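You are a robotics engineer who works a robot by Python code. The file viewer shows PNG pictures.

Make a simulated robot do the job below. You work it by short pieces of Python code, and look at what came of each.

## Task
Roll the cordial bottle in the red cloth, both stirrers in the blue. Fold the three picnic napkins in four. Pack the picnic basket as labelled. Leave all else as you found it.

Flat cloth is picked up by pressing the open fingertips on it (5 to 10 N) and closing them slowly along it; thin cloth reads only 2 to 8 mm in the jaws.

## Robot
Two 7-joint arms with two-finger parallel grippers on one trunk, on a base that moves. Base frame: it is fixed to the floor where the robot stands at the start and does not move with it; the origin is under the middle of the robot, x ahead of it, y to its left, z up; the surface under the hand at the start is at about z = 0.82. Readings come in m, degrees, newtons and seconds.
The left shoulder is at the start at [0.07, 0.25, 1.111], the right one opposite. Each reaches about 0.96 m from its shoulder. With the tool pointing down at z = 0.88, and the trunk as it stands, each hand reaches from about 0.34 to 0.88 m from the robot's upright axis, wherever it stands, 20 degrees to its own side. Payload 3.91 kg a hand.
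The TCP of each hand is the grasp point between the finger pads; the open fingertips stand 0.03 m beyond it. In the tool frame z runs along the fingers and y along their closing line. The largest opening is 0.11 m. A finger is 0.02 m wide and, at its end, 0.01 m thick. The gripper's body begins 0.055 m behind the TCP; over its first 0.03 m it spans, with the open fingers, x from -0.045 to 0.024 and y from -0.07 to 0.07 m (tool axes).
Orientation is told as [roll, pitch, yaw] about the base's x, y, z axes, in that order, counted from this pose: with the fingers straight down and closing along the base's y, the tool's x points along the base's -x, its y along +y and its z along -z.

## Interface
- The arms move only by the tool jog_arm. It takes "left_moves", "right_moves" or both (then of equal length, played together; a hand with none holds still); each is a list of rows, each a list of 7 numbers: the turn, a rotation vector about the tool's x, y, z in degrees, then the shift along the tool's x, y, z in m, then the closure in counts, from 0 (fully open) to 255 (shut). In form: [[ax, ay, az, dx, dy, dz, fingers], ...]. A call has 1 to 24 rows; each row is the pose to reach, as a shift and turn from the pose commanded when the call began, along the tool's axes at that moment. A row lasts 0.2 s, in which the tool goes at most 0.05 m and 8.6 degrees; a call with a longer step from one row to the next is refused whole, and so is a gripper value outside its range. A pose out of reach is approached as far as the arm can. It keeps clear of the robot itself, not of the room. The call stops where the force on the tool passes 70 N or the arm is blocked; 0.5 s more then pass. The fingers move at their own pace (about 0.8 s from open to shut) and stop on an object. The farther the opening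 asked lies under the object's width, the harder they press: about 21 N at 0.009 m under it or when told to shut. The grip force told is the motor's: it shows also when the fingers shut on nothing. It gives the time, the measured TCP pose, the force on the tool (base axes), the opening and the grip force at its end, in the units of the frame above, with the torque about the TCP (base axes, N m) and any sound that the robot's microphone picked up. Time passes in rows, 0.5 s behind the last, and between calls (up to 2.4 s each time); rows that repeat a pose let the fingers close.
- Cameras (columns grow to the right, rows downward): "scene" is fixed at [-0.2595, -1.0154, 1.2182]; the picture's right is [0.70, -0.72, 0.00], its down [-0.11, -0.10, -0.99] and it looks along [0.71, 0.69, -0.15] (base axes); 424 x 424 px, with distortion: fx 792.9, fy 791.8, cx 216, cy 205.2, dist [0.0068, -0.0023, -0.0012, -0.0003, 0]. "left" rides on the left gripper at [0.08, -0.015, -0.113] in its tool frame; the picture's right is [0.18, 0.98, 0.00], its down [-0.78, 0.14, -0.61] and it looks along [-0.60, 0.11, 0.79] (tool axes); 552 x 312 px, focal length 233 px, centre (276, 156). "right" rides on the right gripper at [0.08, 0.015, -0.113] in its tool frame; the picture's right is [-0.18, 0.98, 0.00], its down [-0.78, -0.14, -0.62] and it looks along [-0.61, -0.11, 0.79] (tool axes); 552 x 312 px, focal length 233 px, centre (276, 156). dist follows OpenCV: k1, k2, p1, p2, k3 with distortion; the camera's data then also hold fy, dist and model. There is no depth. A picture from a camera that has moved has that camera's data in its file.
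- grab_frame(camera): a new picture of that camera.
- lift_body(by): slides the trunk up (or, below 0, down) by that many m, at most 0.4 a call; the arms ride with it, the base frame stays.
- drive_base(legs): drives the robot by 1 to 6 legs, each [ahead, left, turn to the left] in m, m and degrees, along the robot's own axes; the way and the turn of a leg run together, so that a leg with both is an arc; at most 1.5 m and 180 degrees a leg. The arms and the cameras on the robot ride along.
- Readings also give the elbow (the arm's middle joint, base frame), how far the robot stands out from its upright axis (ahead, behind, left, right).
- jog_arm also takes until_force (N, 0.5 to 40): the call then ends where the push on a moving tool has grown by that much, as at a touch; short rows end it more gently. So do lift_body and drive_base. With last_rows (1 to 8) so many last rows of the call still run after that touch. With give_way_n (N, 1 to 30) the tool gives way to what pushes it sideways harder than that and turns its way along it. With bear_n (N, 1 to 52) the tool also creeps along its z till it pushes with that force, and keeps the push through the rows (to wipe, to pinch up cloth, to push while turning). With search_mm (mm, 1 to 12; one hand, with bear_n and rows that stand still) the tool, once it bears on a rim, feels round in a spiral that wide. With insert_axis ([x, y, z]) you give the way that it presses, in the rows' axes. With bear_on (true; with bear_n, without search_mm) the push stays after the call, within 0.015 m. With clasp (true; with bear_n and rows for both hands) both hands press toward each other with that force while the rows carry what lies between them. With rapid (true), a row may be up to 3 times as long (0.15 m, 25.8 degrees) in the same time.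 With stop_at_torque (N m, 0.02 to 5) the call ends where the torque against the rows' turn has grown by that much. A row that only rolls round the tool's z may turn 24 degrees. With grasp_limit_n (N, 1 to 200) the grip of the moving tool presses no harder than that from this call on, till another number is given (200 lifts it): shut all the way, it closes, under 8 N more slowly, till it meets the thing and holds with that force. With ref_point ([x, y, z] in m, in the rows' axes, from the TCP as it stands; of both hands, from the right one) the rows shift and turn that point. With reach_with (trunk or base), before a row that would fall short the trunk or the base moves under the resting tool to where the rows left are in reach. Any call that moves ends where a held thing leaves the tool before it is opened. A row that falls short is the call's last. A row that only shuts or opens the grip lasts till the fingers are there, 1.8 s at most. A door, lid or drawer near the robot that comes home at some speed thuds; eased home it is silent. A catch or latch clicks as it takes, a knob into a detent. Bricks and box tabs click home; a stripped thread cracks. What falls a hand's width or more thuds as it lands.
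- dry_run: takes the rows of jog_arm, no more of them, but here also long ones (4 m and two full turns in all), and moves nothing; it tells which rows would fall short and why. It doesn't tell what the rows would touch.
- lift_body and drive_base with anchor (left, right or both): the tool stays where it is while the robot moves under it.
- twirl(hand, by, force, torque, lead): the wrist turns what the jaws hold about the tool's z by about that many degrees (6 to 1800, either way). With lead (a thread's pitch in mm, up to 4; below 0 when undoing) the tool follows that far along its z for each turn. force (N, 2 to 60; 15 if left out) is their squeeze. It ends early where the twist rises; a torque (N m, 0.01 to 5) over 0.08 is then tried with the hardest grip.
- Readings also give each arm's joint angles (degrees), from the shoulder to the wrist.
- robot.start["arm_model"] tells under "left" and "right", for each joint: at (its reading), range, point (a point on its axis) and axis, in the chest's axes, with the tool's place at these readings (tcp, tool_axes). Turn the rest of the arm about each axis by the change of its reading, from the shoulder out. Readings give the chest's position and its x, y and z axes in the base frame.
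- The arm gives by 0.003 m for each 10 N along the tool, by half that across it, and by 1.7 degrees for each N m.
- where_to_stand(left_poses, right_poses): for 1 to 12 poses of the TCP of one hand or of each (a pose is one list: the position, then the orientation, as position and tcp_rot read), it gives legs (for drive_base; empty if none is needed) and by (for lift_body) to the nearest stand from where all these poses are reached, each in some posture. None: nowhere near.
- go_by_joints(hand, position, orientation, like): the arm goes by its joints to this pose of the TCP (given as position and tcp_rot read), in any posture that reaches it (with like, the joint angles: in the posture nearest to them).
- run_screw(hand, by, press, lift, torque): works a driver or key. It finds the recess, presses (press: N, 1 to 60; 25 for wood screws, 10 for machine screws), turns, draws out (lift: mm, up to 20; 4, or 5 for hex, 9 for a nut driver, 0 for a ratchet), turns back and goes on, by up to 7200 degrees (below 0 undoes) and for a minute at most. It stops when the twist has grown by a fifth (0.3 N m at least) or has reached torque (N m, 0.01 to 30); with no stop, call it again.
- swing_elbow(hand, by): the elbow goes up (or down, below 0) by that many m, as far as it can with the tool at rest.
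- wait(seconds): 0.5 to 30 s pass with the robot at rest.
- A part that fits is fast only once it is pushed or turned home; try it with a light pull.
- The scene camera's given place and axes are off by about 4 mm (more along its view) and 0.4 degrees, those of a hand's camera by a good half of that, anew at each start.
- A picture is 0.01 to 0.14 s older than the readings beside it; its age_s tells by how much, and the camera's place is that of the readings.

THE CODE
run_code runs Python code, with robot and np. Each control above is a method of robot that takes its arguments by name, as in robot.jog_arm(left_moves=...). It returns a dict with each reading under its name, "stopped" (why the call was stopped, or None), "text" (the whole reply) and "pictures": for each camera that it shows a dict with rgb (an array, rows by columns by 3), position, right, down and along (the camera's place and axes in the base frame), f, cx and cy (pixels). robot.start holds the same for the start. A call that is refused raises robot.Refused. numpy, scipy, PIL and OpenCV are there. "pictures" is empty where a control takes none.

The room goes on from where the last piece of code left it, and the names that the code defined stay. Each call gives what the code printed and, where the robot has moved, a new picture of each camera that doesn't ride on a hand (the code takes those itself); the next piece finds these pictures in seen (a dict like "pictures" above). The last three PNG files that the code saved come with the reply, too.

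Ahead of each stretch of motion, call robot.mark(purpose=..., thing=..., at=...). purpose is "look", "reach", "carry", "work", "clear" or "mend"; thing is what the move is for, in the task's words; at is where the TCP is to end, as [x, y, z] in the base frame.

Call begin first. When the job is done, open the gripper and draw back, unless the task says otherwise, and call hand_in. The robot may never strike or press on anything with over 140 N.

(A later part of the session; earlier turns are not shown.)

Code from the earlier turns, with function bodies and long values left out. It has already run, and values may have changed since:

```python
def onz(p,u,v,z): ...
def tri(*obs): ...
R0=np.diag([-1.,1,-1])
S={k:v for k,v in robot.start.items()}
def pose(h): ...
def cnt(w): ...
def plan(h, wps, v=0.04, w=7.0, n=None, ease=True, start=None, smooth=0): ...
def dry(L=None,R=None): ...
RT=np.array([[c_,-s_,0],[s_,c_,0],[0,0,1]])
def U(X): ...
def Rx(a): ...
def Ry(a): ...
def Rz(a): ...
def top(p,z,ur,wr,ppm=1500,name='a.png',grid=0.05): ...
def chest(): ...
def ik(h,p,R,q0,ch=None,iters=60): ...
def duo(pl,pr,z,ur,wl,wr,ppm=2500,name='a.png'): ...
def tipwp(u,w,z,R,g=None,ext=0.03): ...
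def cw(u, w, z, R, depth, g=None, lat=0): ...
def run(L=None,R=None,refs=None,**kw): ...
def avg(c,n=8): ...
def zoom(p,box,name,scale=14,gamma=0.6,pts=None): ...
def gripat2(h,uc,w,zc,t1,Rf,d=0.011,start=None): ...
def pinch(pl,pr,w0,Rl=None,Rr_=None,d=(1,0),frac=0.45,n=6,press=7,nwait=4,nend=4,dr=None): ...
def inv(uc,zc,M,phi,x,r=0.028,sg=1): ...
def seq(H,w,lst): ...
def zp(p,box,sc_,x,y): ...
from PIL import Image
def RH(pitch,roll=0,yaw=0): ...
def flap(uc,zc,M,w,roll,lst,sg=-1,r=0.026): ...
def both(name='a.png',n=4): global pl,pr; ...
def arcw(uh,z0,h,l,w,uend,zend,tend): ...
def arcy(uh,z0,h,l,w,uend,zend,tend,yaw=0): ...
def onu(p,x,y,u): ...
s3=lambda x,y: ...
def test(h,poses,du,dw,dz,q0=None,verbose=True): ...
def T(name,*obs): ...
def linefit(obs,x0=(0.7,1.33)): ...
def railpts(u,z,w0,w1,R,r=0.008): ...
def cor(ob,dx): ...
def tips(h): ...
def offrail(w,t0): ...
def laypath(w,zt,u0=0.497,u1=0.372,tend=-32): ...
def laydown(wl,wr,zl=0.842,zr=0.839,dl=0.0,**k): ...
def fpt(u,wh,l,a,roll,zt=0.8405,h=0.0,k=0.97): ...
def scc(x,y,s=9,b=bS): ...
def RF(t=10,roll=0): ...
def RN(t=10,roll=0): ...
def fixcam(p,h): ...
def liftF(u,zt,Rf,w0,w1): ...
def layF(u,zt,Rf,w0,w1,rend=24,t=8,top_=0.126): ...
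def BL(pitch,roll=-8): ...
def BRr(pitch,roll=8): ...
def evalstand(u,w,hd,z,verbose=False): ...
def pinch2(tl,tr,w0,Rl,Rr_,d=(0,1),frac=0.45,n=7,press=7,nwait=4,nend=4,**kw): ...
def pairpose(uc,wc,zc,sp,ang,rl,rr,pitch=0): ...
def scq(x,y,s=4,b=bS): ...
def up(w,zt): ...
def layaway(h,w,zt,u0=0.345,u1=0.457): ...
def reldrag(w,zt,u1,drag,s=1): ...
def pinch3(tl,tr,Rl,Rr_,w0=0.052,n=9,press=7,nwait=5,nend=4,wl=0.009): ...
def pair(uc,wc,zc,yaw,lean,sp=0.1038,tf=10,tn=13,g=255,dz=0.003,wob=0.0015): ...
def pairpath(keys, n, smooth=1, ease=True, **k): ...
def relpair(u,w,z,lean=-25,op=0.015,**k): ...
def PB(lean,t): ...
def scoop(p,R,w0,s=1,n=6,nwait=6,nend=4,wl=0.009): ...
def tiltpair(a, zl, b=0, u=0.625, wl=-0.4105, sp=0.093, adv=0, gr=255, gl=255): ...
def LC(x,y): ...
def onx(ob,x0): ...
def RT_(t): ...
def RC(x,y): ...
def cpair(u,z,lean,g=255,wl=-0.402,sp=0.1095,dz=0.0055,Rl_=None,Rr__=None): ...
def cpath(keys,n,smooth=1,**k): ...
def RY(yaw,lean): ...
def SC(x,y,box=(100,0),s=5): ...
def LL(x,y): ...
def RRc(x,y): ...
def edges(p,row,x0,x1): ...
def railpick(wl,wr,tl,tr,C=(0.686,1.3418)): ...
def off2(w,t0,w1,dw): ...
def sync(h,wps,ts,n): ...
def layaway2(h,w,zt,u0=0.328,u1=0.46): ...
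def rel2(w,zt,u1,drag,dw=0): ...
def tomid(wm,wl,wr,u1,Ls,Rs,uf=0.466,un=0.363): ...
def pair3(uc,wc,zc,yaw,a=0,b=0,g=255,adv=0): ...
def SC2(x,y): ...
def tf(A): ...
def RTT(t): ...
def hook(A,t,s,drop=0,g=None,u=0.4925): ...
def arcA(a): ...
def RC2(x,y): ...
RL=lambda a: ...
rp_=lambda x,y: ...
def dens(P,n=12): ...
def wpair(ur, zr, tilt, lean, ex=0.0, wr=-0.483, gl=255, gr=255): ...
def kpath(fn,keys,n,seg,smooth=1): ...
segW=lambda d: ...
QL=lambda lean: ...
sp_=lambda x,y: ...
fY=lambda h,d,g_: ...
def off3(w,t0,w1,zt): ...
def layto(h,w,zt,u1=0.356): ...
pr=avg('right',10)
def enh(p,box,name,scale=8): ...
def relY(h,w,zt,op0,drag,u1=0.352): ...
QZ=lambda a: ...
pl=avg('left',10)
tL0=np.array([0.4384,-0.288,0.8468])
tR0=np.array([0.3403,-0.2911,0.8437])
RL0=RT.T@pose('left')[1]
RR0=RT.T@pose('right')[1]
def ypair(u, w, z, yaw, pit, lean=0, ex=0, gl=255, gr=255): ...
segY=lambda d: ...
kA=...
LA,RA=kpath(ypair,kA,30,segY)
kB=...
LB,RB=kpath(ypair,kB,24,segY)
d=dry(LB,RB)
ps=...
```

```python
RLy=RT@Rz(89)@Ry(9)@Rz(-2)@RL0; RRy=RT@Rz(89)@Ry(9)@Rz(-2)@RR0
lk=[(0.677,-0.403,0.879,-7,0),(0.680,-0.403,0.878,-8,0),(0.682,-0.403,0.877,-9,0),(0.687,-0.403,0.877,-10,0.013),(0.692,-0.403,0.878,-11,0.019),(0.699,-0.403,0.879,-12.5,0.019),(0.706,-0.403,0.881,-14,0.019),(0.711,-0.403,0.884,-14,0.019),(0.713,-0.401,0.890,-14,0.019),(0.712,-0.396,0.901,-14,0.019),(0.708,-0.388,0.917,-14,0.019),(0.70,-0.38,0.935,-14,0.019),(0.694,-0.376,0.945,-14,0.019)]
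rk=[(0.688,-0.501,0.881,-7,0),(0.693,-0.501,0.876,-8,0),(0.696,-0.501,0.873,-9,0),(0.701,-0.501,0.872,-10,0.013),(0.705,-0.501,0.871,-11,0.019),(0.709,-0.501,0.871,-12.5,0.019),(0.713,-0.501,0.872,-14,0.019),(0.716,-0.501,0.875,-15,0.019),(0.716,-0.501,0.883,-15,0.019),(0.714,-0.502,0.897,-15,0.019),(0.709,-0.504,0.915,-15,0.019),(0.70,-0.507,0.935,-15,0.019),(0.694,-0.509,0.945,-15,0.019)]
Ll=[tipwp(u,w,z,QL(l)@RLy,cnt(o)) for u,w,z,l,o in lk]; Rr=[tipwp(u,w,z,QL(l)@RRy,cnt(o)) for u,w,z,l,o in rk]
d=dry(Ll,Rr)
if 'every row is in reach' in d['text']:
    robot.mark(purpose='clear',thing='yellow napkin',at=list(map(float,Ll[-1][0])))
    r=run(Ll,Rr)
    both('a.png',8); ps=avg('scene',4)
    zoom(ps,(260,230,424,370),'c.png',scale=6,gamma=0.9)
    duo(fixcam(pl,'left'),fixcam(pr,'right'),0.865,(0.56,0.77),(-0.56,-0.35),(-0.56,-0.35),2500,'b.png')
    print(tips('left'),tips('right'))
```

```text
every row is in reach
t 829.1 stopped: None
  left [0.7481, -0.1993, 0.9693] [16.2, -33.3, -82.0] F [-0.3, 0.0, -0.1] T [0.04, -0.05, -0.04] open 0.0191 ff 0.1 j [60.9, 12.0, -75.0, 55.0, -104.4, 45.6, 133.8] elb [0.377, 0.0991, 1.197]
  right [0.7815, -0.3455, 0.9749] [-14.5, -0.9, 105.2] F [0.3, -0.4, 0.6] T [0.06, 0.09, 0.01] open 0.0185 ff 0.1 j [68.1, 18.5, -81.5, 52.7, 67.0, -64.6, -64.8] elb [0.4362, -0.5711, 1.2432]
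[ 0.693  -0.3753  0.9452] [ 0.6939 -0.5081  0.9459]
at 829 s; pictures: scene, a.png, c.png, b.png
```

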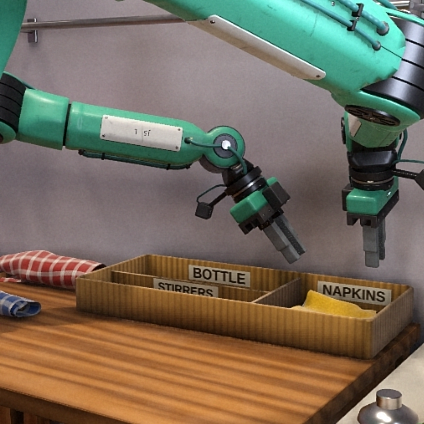

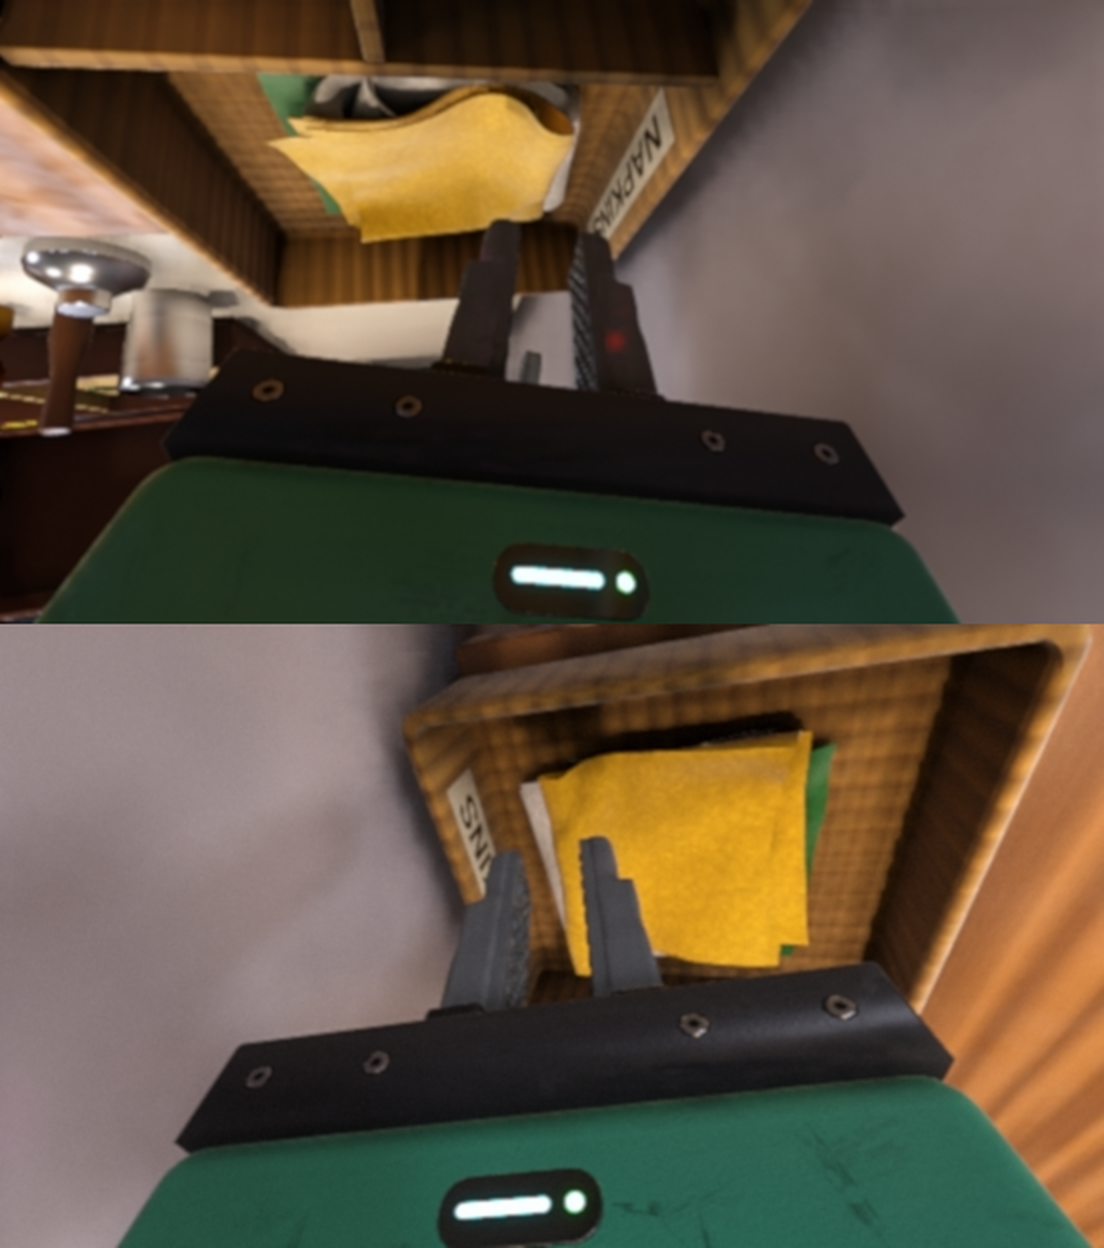

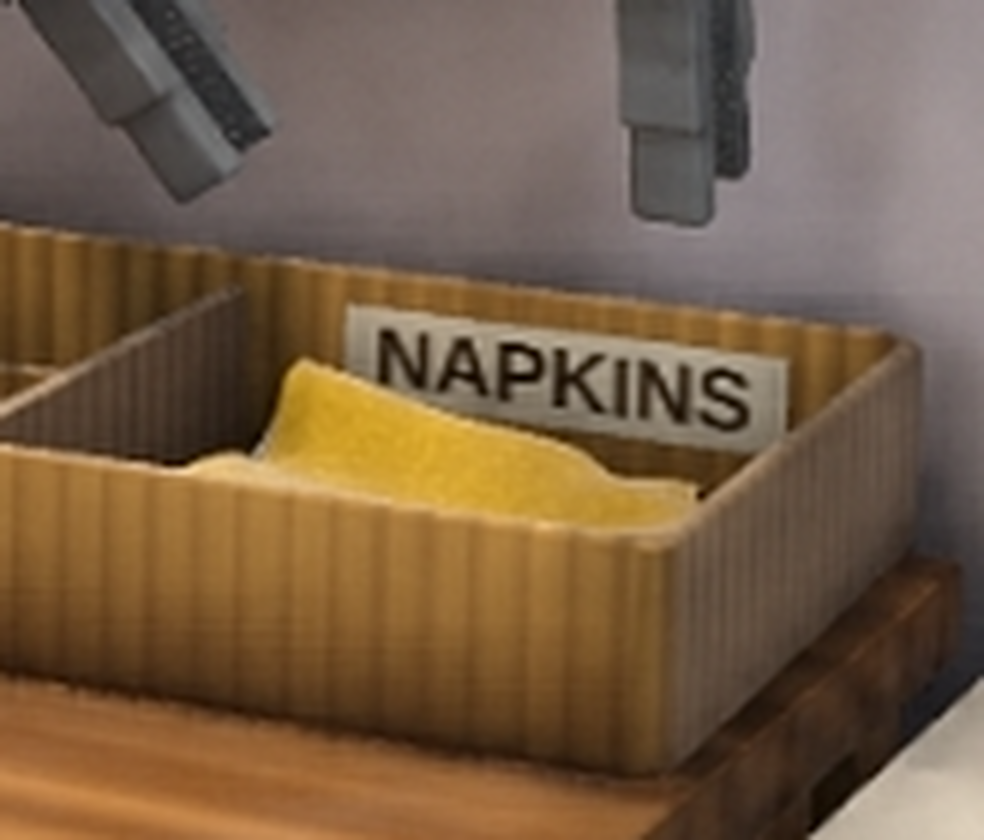

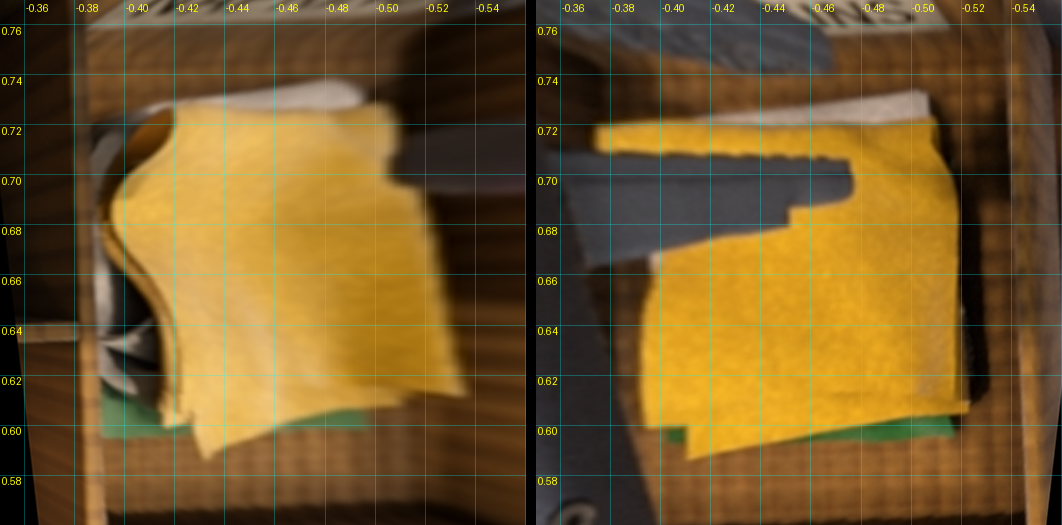

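```python
pl=avg('left',24); pr=avg('right',12); ps=avg('scene',12)
zoom(pl,(120,25,300,125),'a.png',scale=7,gamma=0.55)
zoom(pr,(250,40,430,190),'b.png',scale=6,gamma=0.7)
zoom(ps,(280,280,390,325),'c.png',scale=11,gamma=0.8)
print(U(np.array(pl['position'])),U(np.array(pr['position'])))
```

```text
[ 0.6511 -0.2327  1.0119] [ 0.6478 -0.5918  1.0786]
at 829 s; pictures: a.png, b.png, c.png
```

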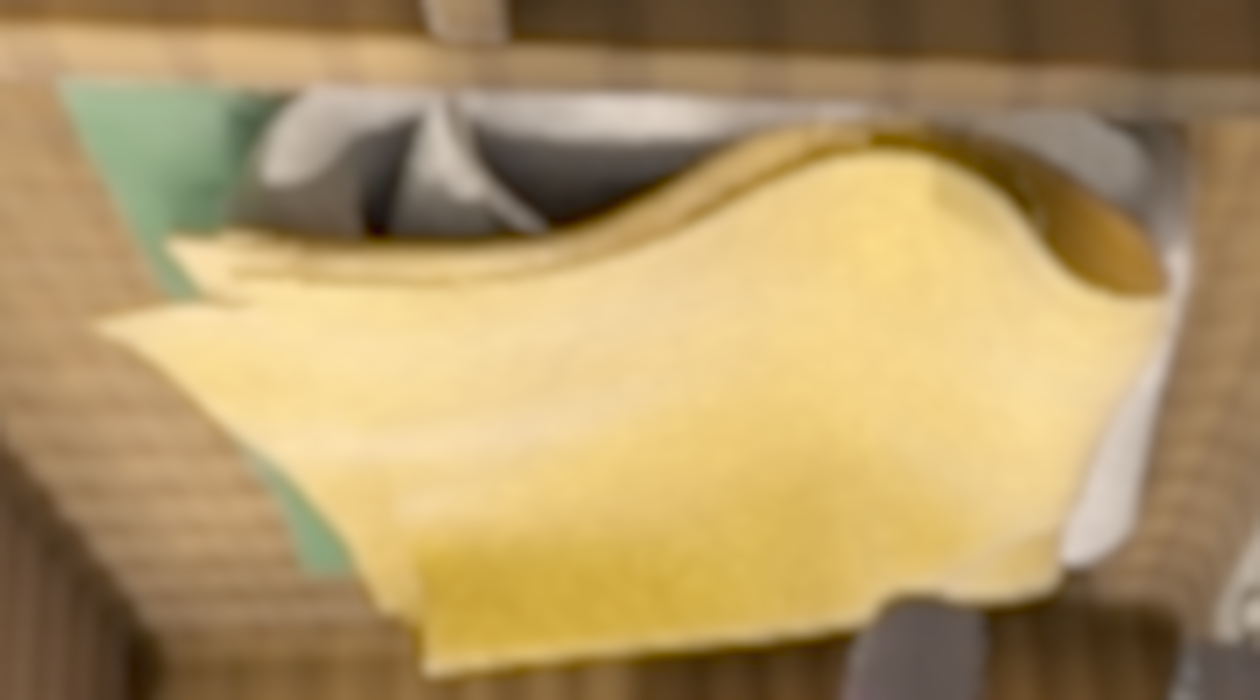

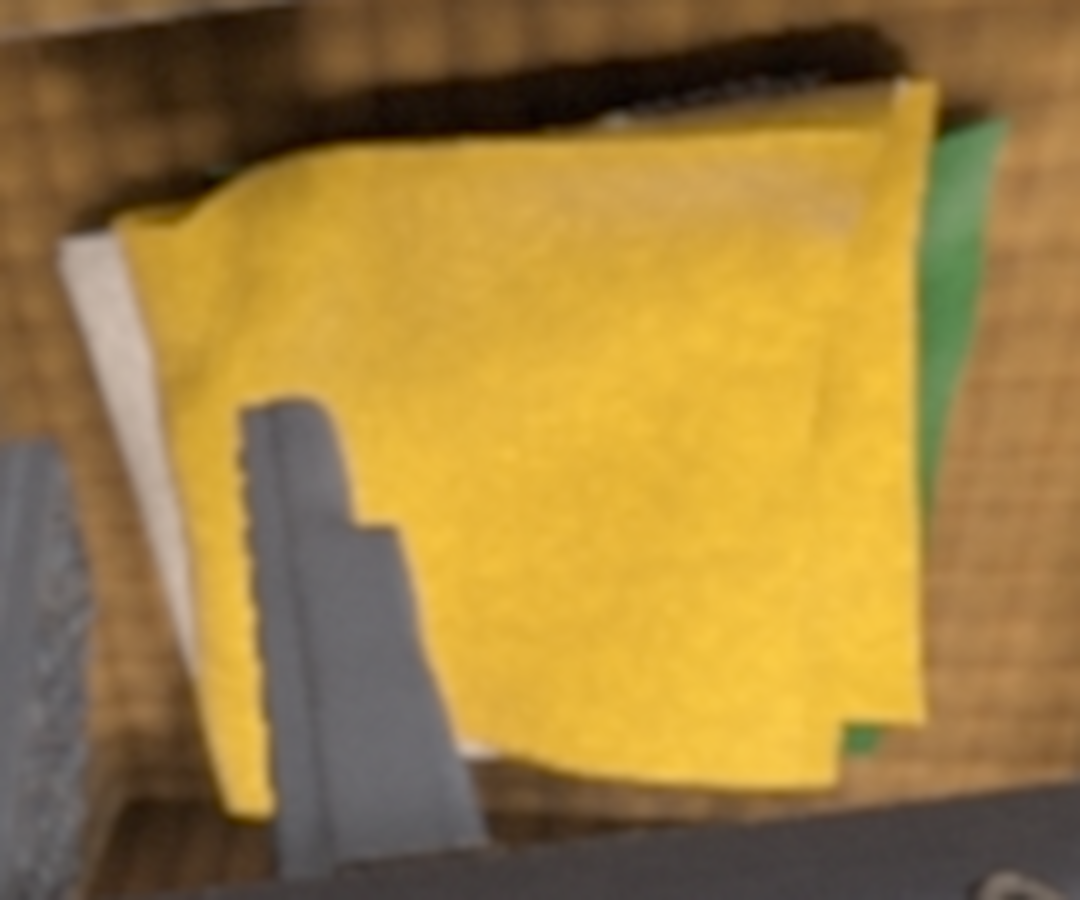

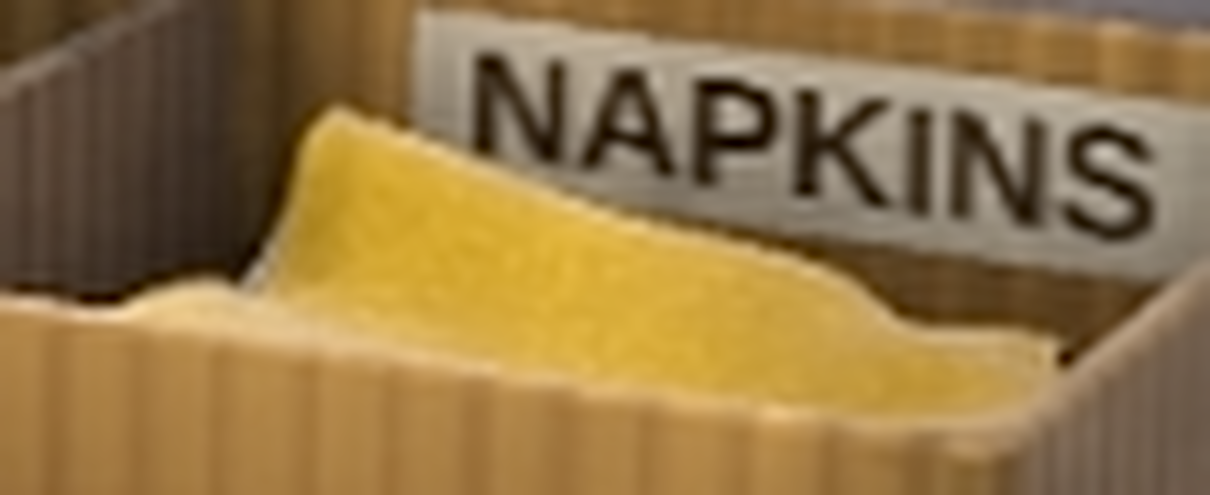

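```python
plf=fixcam(pl,'left'); prf=fixcam(pr,'right')
lp=lambda x,y:(plf,120+x/7-.5,25+y/7-.5); rp=lambda x,y:(prf,250+x/6-.5,40+y/6-.5)
for nm,a,b in[('corner A',(165,240),(838,786)),('corner B',(95,325),(926,722)),('F2 left',(1165,290),(230,815)),('near right',(428,675),(880,128)),('near right low',(385,608),(936,82)),('F2 right',(1060,578),(115,222))]:
    X,e=tri(lp(*a),rp(*b)); print(nm,U(X),round(e[0],4))
for nm,a in[('ear1 base',(300,100)),('ear1',(265,175)),('ear2 base',(440,100)),('ear2 top',(540,225))]:
    print(nm,[U(onz(*lp(*a),z_)).round(3) for z_ in(0.86,0.875)])
```

```text
corner A [ 0.6014 -0.4032  0.8748] 0.001
corner B [ 0.5897 -0.4192  0.8745] 0.0008
F2 left [ 0.7148 -0.3925  0.8844] 0.0016
near right [ 0.6132 -0.52    0.8727] 0.0008
near right low [ 0.6054 -0.521   0.8587] 0.0014
F2 right [ 0.7281 -0.5066  0.8604] 0.0031
ear1 base [array([ 0.618, -0.397,  0.86 ]), array([ 0.621, -0.381,  0.875])]
ear1 [array([ 0.611, -0.409,  0.86 ]), array([ 0.615, -0.392,  0.875])]
ear2 base [array([ 0.633, -0.395,  0.86 ]), array([ 0.635, -0.379,  0.875])]
ear2 top [array([ 0.642, -0.416,  0.86 ]), array([ 0.643, -0.398,  0.875])]
at 829 s; pictures: none, as the robot has not moved
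```

```python
g72=cnt(0.072)
Ll=plan('left',[tipwp(0.675,-0.33,0.985,RT@Ry(-15)@Rx(-24)@Rz(270)@R0,cnt(0.03)),tipwp(0.655,-0.17,1.03,RY(270,-15),cnt(0.06))],n=11,smooth=1)
Rr=plan('right',[tipwp(0.66,-0.505,0.99,RH(-14),cnt(0.04)),tipwp(0.50,-0.48,1.08,RH(-10),0)],n=11,smooth=1)
print(np.round(RT.T@pose('left')[1],2),np.round(RT.T@Ll[3][1],2))
d=dry(Ll,Rr)
if 'every row is in reach' in d['text']:
    robot.mark(purpose='reach',thing='red roll with the cordial bottle',at=list(map(float,cw(0.65,0.122,0.869,RY(270,-15),0.012)[0])))
    r=run(Ll,Rr)
    both('a.png',6)
    top(fixcam(pl,'left'),0.898,(0.48,0.80),(-0.40,0.06),2400,'b.png',0.02)
    print(tips('left'),tips('right'))
```

```text
[[ 0.07  0.97  0.23]
 [ 0.83  0.07 -0.55]
 [-0.55  0.23 -0.8 ]] [[ 0.09  0.97  0.24]
 [ 0.93 -0.   -0.36]
 [-0.35  0.26 -0.9 ]]
every row is in reach
t 832.4 stopped: None
  left [0.6687, -0.0242, 1.0597] [15.1, 0.1, -77.5] F [-0.3, -0.2, 0.3] T [0.02, -0.03, 0.01] open 0.0591 ff 0.0 j [74.3, 31.7, -86.6, 84.2, -116.7, 76.6, 153.5] elb [0.358, 0.2268, 1.2908]
  right [0.5878, -0.3594, 1.11] [-9.8, -0.1, 102.5] F [0.2, -0.5, 0.5] T [0.08, 0.06, 0.0] open 0.1076 ff 0.1 j [73.1, 39.2, -80.9, 104.7, 68.7, -85.9, -34.0] elb [0.396, -0.7029, 1.2942]
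[ 0.6548 -0.1706  1.0307] [ 0.4995 -0.4798  1.0804]
at 832 s; pictures: scene, a.png, b.png
```

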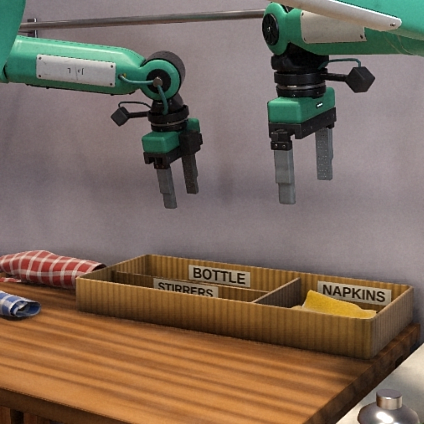

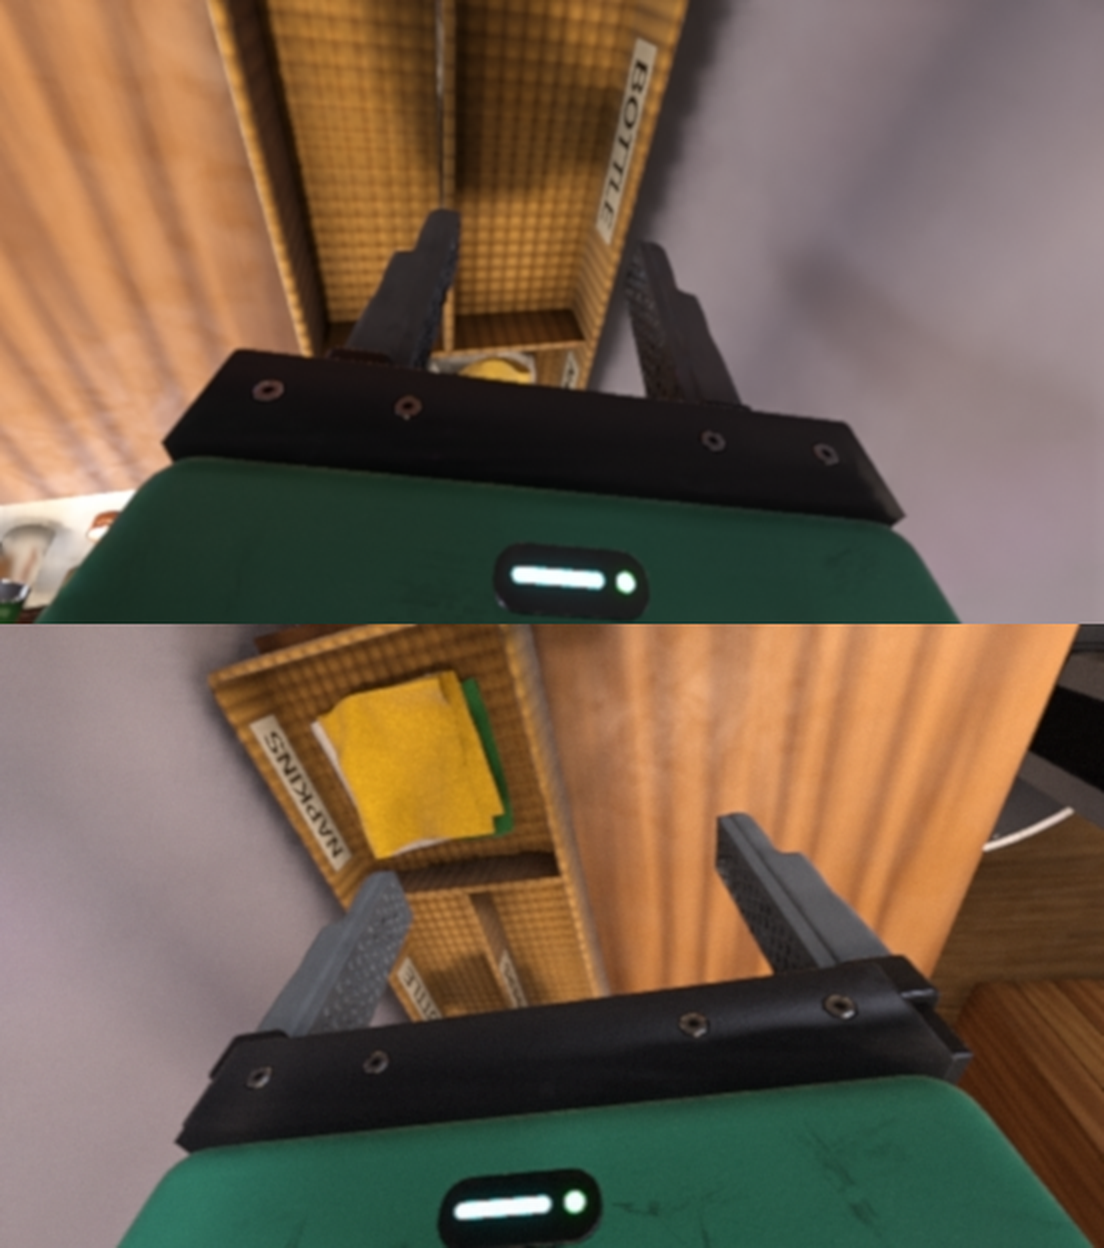

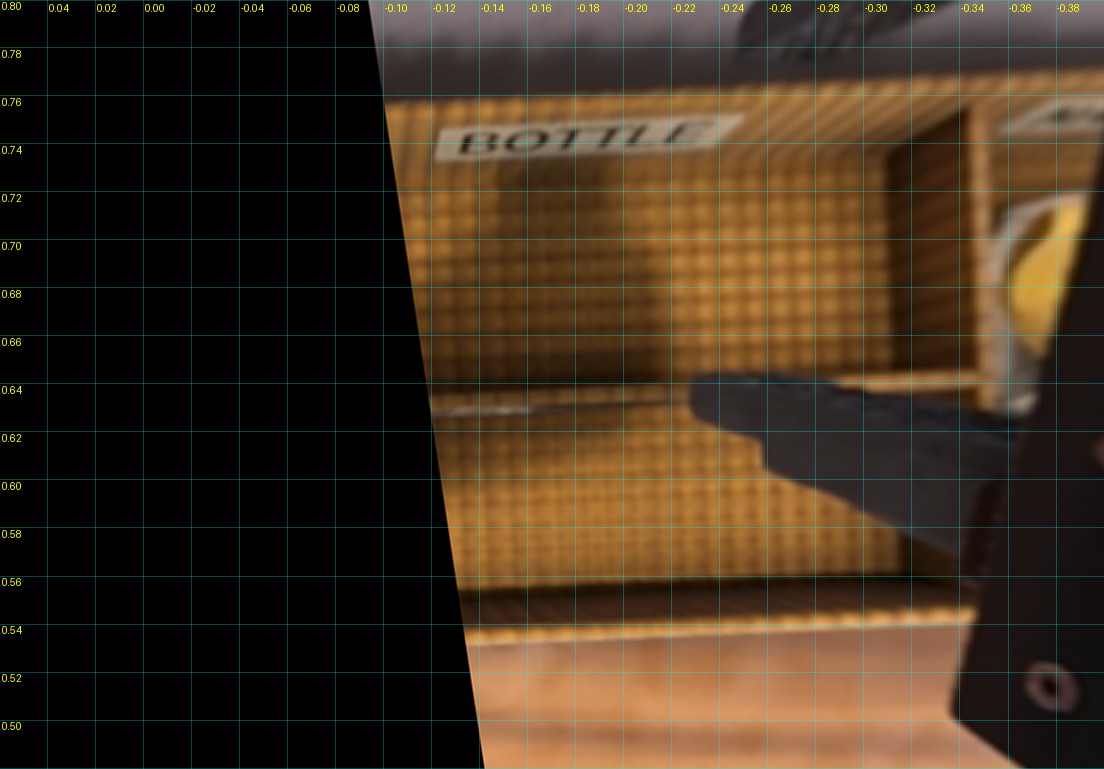

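```python
Ll=plan('left',[tipwp(0.64,0.04,1.01,RY(270,-12),g72),tipwp(0.638,0.122,0.955,RY(270,-8),g72)],n=11,smooth=1)
d=dry(Ll,None)
if 'every row is in reach' in d['text']:
    r=run(Ll,None)
    pl=avg('left',8); Image.fromarray(pl['rgb'].astype(np.uint8)).resize((1104,624),Image.LANCZOS).save('a.png')
    top(fixcam(pl,'left'),0.869,(0.42,0.78),(-0.08,0.32),2600,'b.png',0.02)
    ps=avg('scene',6); zoom(ps,(0,225,130,330),'c.png',scale=8,gamma=0.9)
```

```text
every row is in reach
t 835.8 stopped: None
  left [0.5911, 0.2581, 0.9852] [7.8, 0.1, -77.2] F [-0.3, 0.1, 0.4] T [0.0, -0.02, 0.01] open 0.0733 ff 0.0 j [66.4, 57.4, -86.0, 80.1, -104.8, 65.5, 124.2] elb [0.2239, 0.351, 1.2931]
  right [0.5879, -0.3584, 1.1101] [-9.8, -0.1, 102.5] F [0.1, -0.7, 0.5] T [0.1, 0.05, 0.01] open 0.1076 ff 0.0 j [73.1, 39.2, -80.9, 104.6, 68.7, -85.9, -34.1] elb [0.396, -0.7029, 1.2942]
at 836 s; pictures: scene, a.png, b.png, c.png
```

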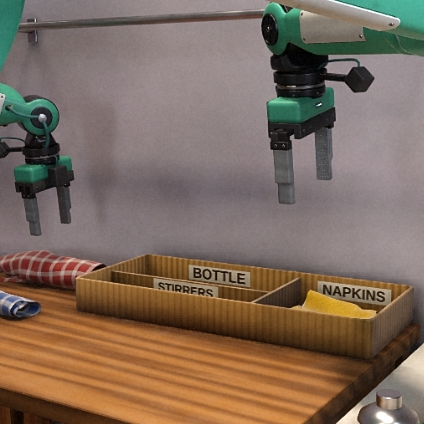

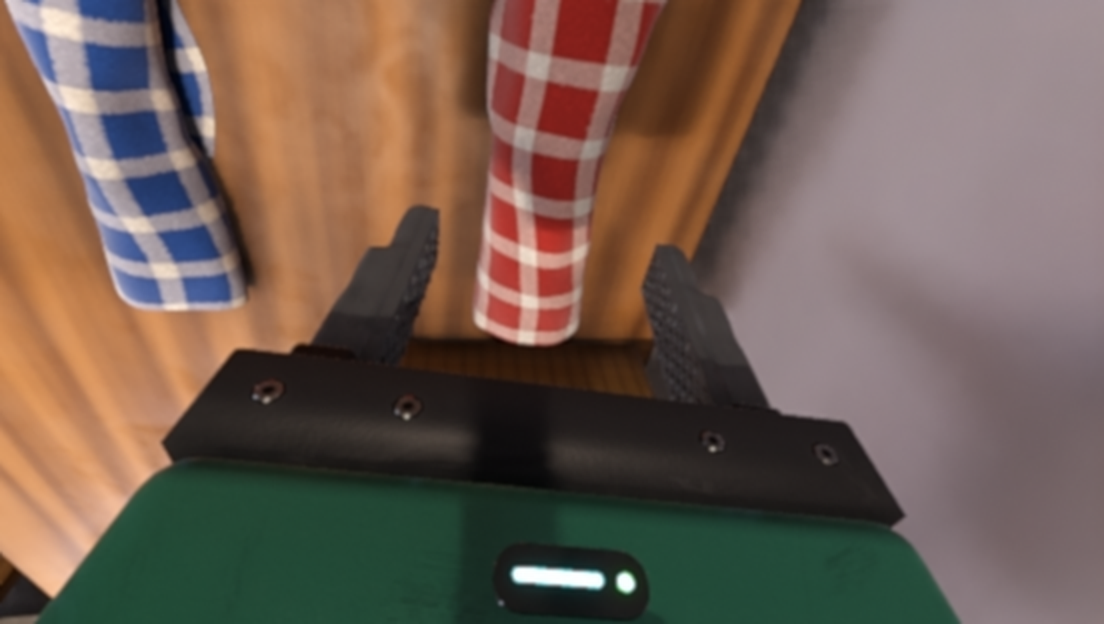

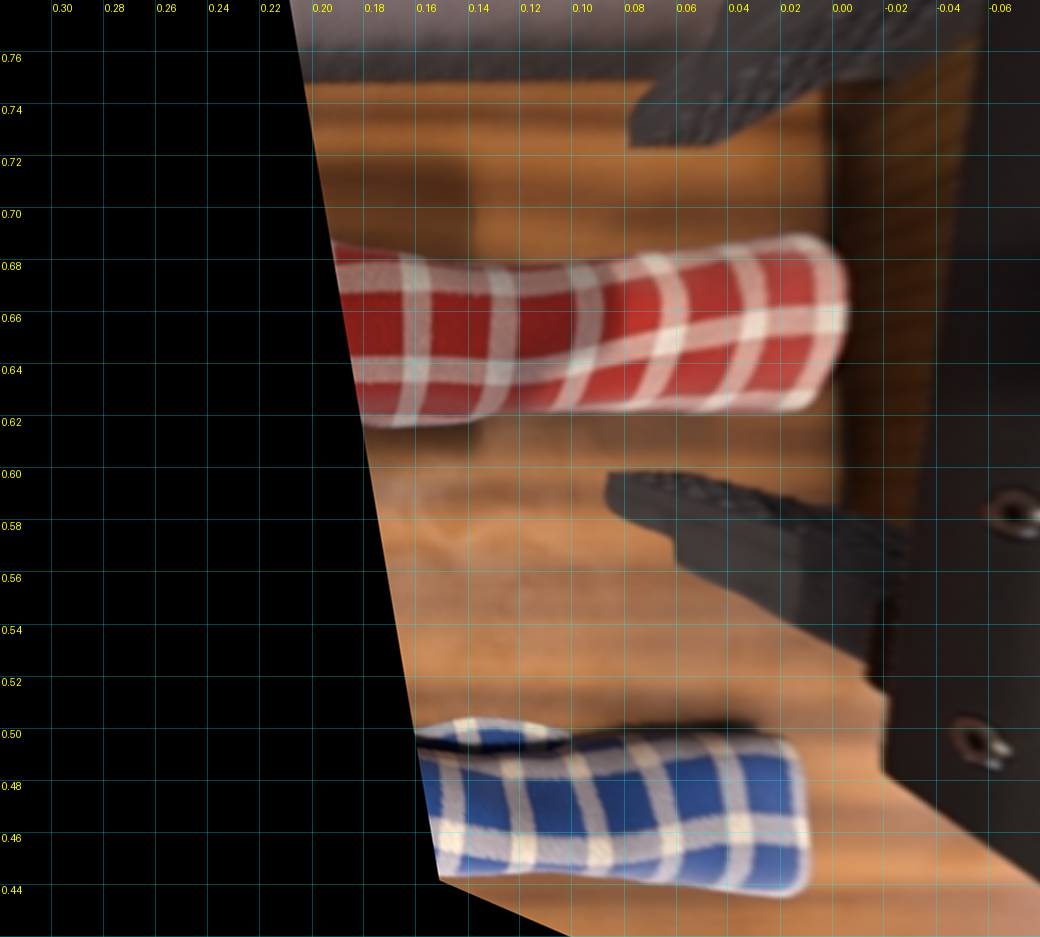

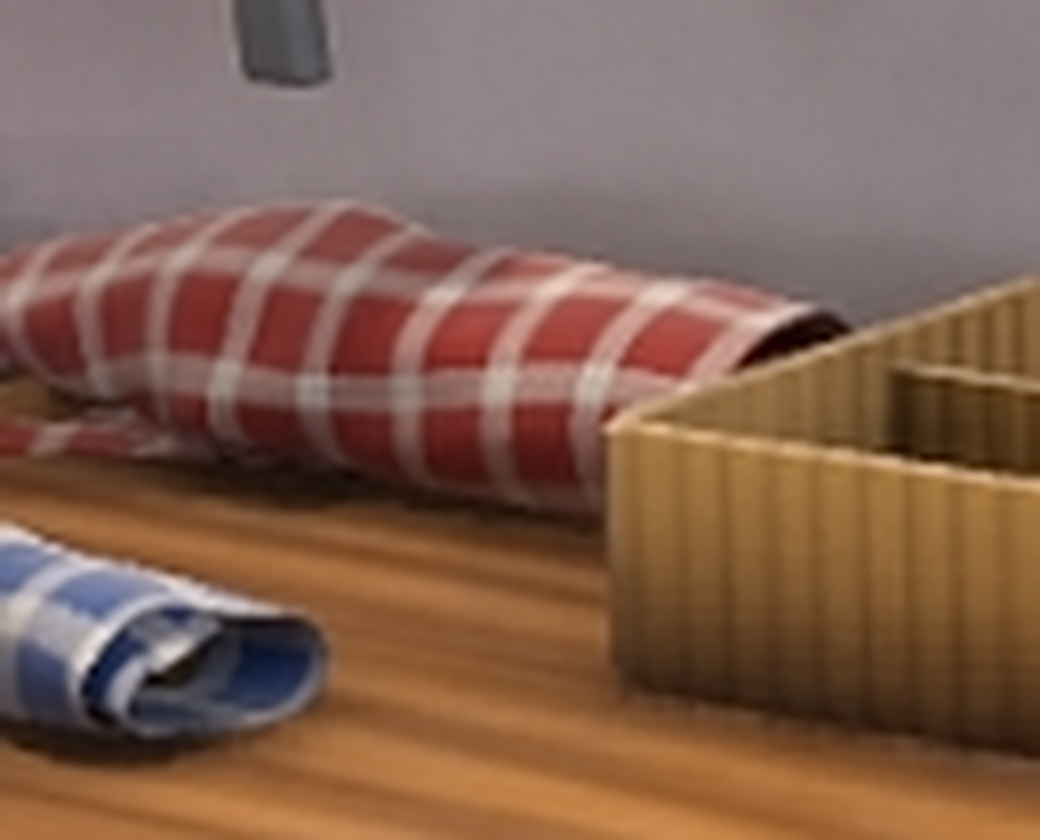

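```python
Rg_=RY(270,-8)
pg_=lambda d,g_: cw(0.6495,0.122,0.869,Rg_,d,g_)
robot.mark(purpose='reach',thing='red roll with the cordial bottle',at=list(map(float,pg_(0.012,0)[0])))
r=run(plan('left',[pg_(0.012,g72)],n=7),None,quiet=True); print(r['stopped'],S['left_contact_force'])
r=run([pg_(0.012,cnt(0.062)),pg_(0.012,cnt(0.054)),pg_(0.012,255),pg_(0.012,255)],None)
pl=avg('left',4); Image.fromarray(pl['rgb'].astype(np.uint8)).resize((1104,624),Image.LANCZOS).save('a.png')
```

```text
None [-0.2, 0.3, 0.4]
t 838.8 stopped: None
  left [0.6045, 0.2614, 0.8865] [7.8, 0.2, -77.3] F [-0.7, -0.5, 1.4] T [0.03, 0.0, 0.01] open 0.0518 ff 20.8 j [60.1, 49.4, -88.2, 66.0, -104.5, 56.1, 119.6] elb [0.2521, 0.3171, 1.248]
  right [0.5878, -0.3585, 1.1101] [-9.8, -0.1, 102.5] F [0.2, -0.8, 0.4] T [0.11, 0.06, 0.01] open 0.1076 ff 0.0 j [73.1, 39.2, -80.9, 104.6, 68.7, -85.9, -34.0] elb [0.396, -0.7029, 1.2942]
at 839 s; pictures: scene, a.png
```

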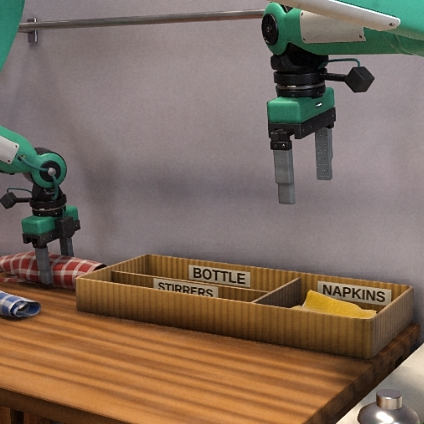

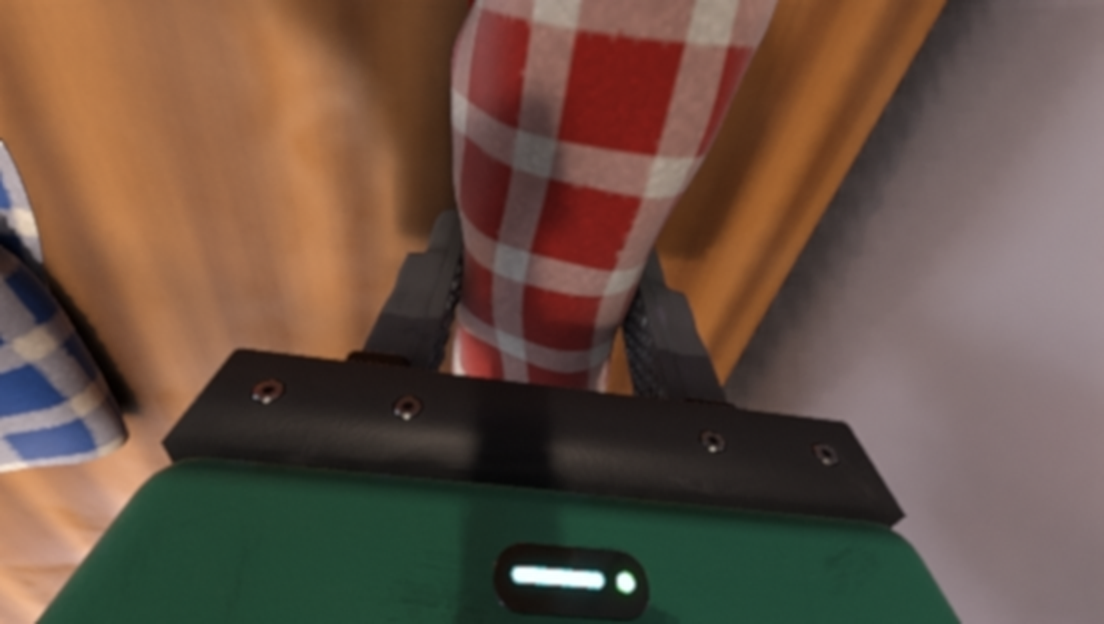

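```python
def RYz(lean,yaw=0): return RT@Rz(yaw)@Ry(lean)@Rz(270)@R0
cr=lambda u,w,z,lean,g_=255,yaw=1: cw(u,w,z,RYz(lean,yaw),0.012,g_)
Ll=plan('left',[cr(0.6495,0.122,0.90,-9,yaw=0),cr(0.655,0.118,0.975,-14,yaw=0),cr(0.668,0.07,1.008,-16),cr(0.70,-0.15,1.008,-16),cr(0.708,-0.2065,1.0,-16)],n=24,smooth=2)
d=dry(Ll,None)
if 'every row is in reach' in d['text']:
    robot.mark(purpose='carry',thing='red roll to the BOTTLE compartment',at=list(map(float,cr(0.696,-0.2065,0.876,-6)[0])))
    r=run(Ll,None)
    both('a.png',6); ps=avg('scene',6); zoom(ps,(90,150,320,330),'c.png',scale=5,gamma=0.9)
```

```text
every row is in reach
t 844.6 stopped: None
  left [0.7312, -0.0465, 1.017] [16.1, 0.1, -76.0] F [-0.4, 0.2, -4.0] T [-0.09, -0.02, -0.01] open 0.0518 ff 20.7 j [72.3, 21.5, -86.8, 65.8, -117.9, 71.2, 148.3] elb [0.3861, 0.1639, 1.271]
  right [0.5881, -0.3597, 1.1095] [-9.8, -0.1, 102.5] F [0.2, -0.5, 0.3] T [0.08, 0.06, 0.01] open 0.1076 ff 0.1 j [73.0, 39.3, -80.9, 104.8, 68.6, -85.9, -33.9] elb [0.395, -0.7041, 1.2939]
at 845 s; pictures: scene, a.png, c.png
```

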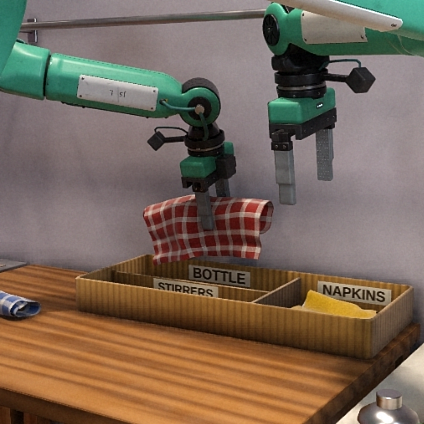

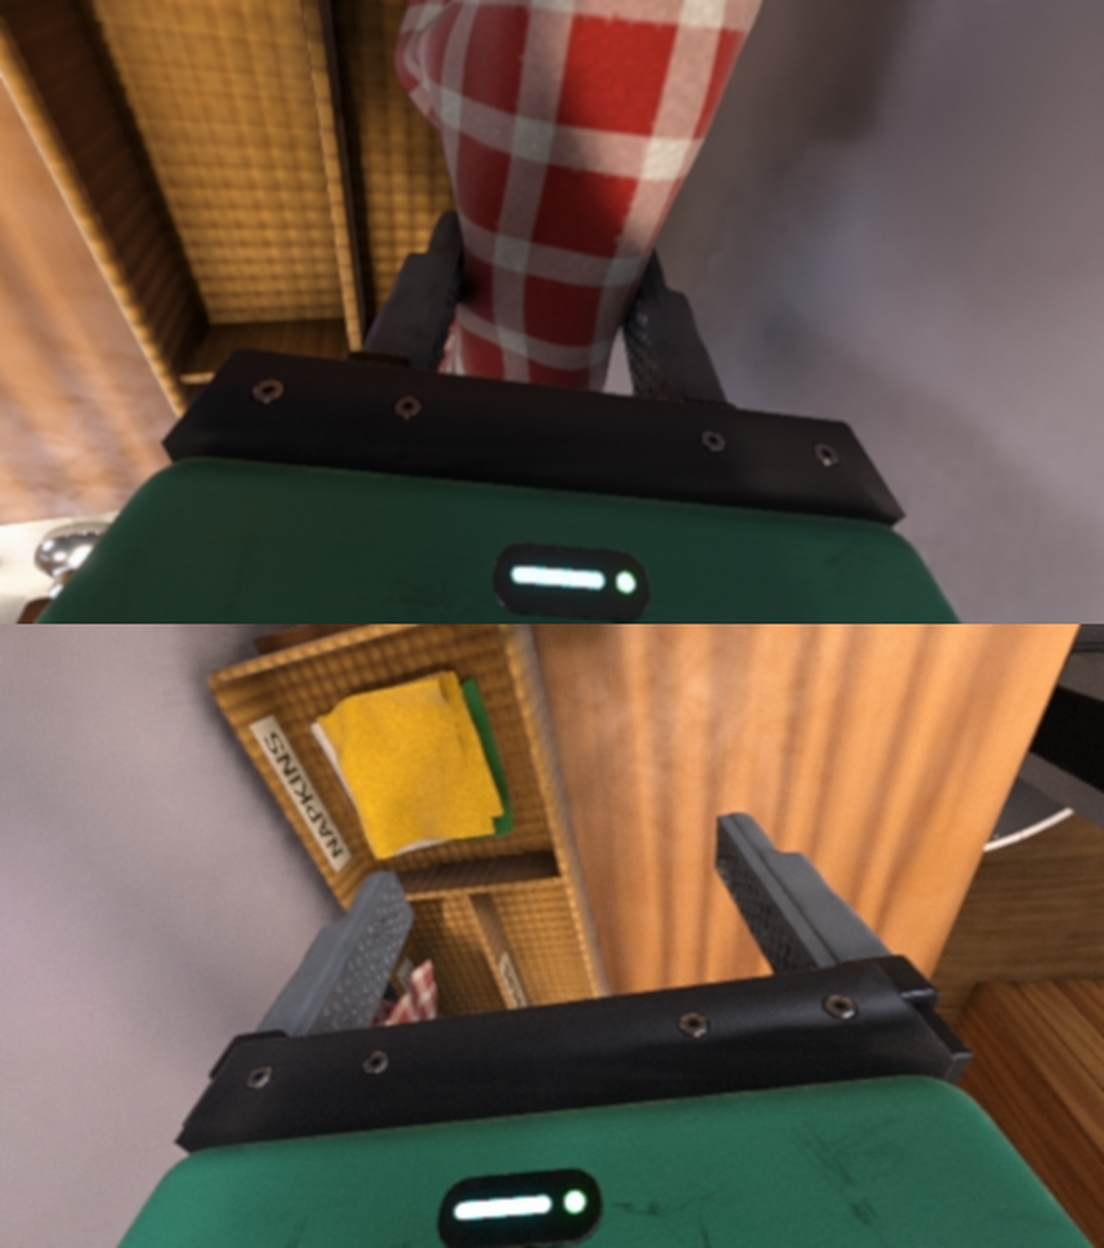

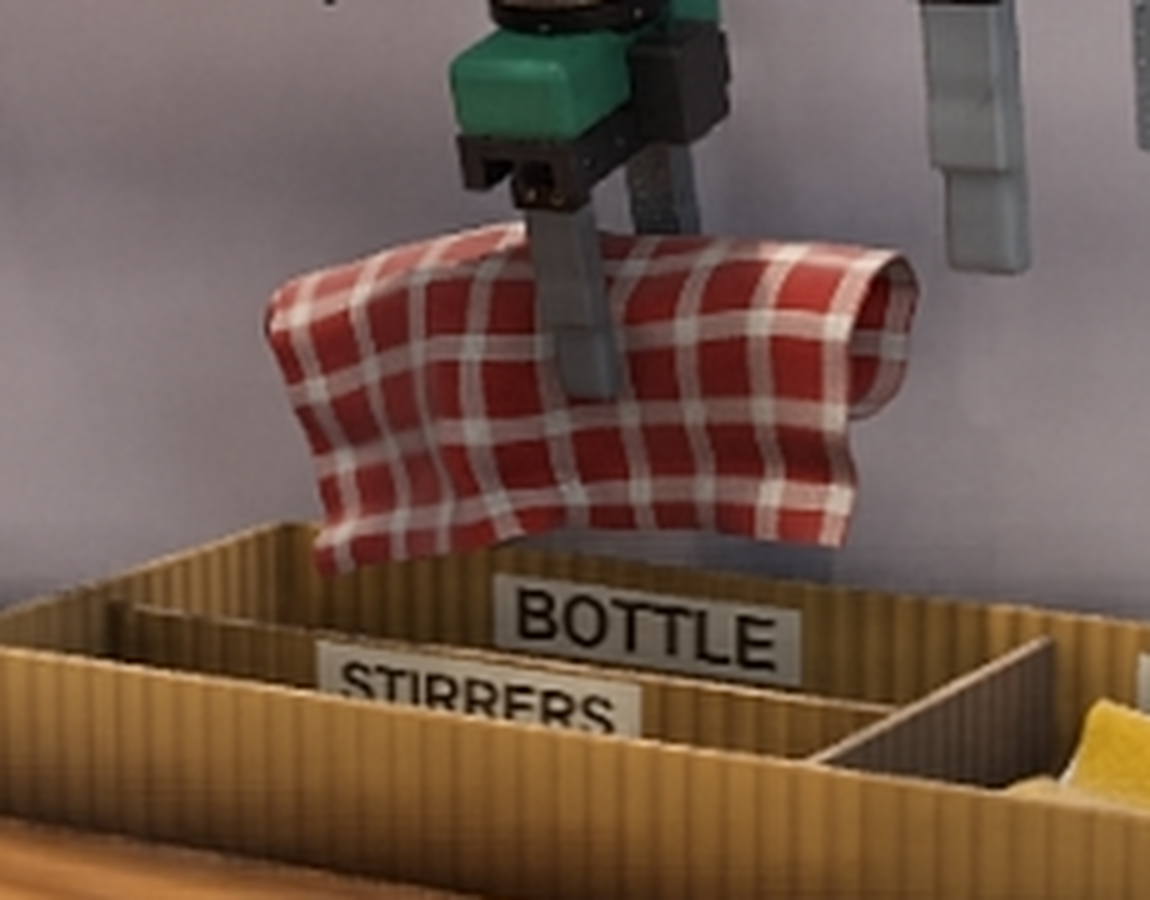

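```python
for u_ in(0.66,0.68,0.70): print(onu(ps,154-3,265-2.5,u_),onu(ps,90+848/5-3,150+548/5-2.5,u_))
wR=-0.2065
A_=plan('left',[cr(0.716,wR,0.97,-25),cr(0.72,wR,0.944,-31),cr(0.712,wR,0.925,-32),cr(0.697,wR,0.905,-29),cr(0.689,wR,0.889,-19)],n=18,smooth=1)
B_=[cr(0.689,wR,0.885,-15),cr(0.690,wR,0.881,-11.5),cr(0.692,wR,0.877,-9),cr(0.693,wR,0.874,-7),cr(0.693,wR,0.872,-7),cr(0.693,wR,0.870,-7)]
d=dry(A_+B_,None)
if 'every row is in reach' in d['text']:
    r=run(A_,None,quiet=True); print(r['stopped'],S['left_contact_force'])
    if not r['stopped']:
        r=run(B_,None,until_force=4)
    print(U(pose('left')[0]+0.018*pose('left')[1][:,2]))
    both('a.png',6); ps=avg('scene',6); zoom(ps,(90,190,320,330),'c.png',scale=5,gamma=0.9)
```

```text
[ 0.66   -0.1009  0.8994] [ 0.66   -0.318   0.9343]
[ 0.68   -0.0863  0.8938] [ 0.68   -0.3072  0.9293]
[ 0.7    -0.0716  0.8882] [ 0.7    -0.2964  0.9243]
every row is in reach
None [-0.3, 0.1, -3.5]
t 850.5 stopped: stopped in row 6 (left hand): the force on the tool changed by as much as was asked; the commanded pose now lies on the row's line, as far along as the tool got
  left [0.7194, -0.0488, 0.8932] [7.2, 0.2, -76.4] F [0.1, -0.1, -1.3] T [0.0, -0.02, -0.01] open 0.0518 ff 21.5 j [64.1, 13.2, -87.0, 46.1, -112.5, 65.5, 136.8] elb [0.3841, 0.107, 1.214]
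  right [0.588, -0.3596, 1.1094] [-9.8, -0.1, 102.5] F [0.0, -0.4, 0.4] T [0.06, 0.04, 0.0] open 0.1076 ff 0.1 j [73.1, 39.3, -80.9, 104.8, 68.6, -85.9, -33.9] elb [0.395, -0.7041, 1.2939]
[ 0.6933 -0.2057  0.8753]
at 851 s; pictures: scene, a.png, c.png
```

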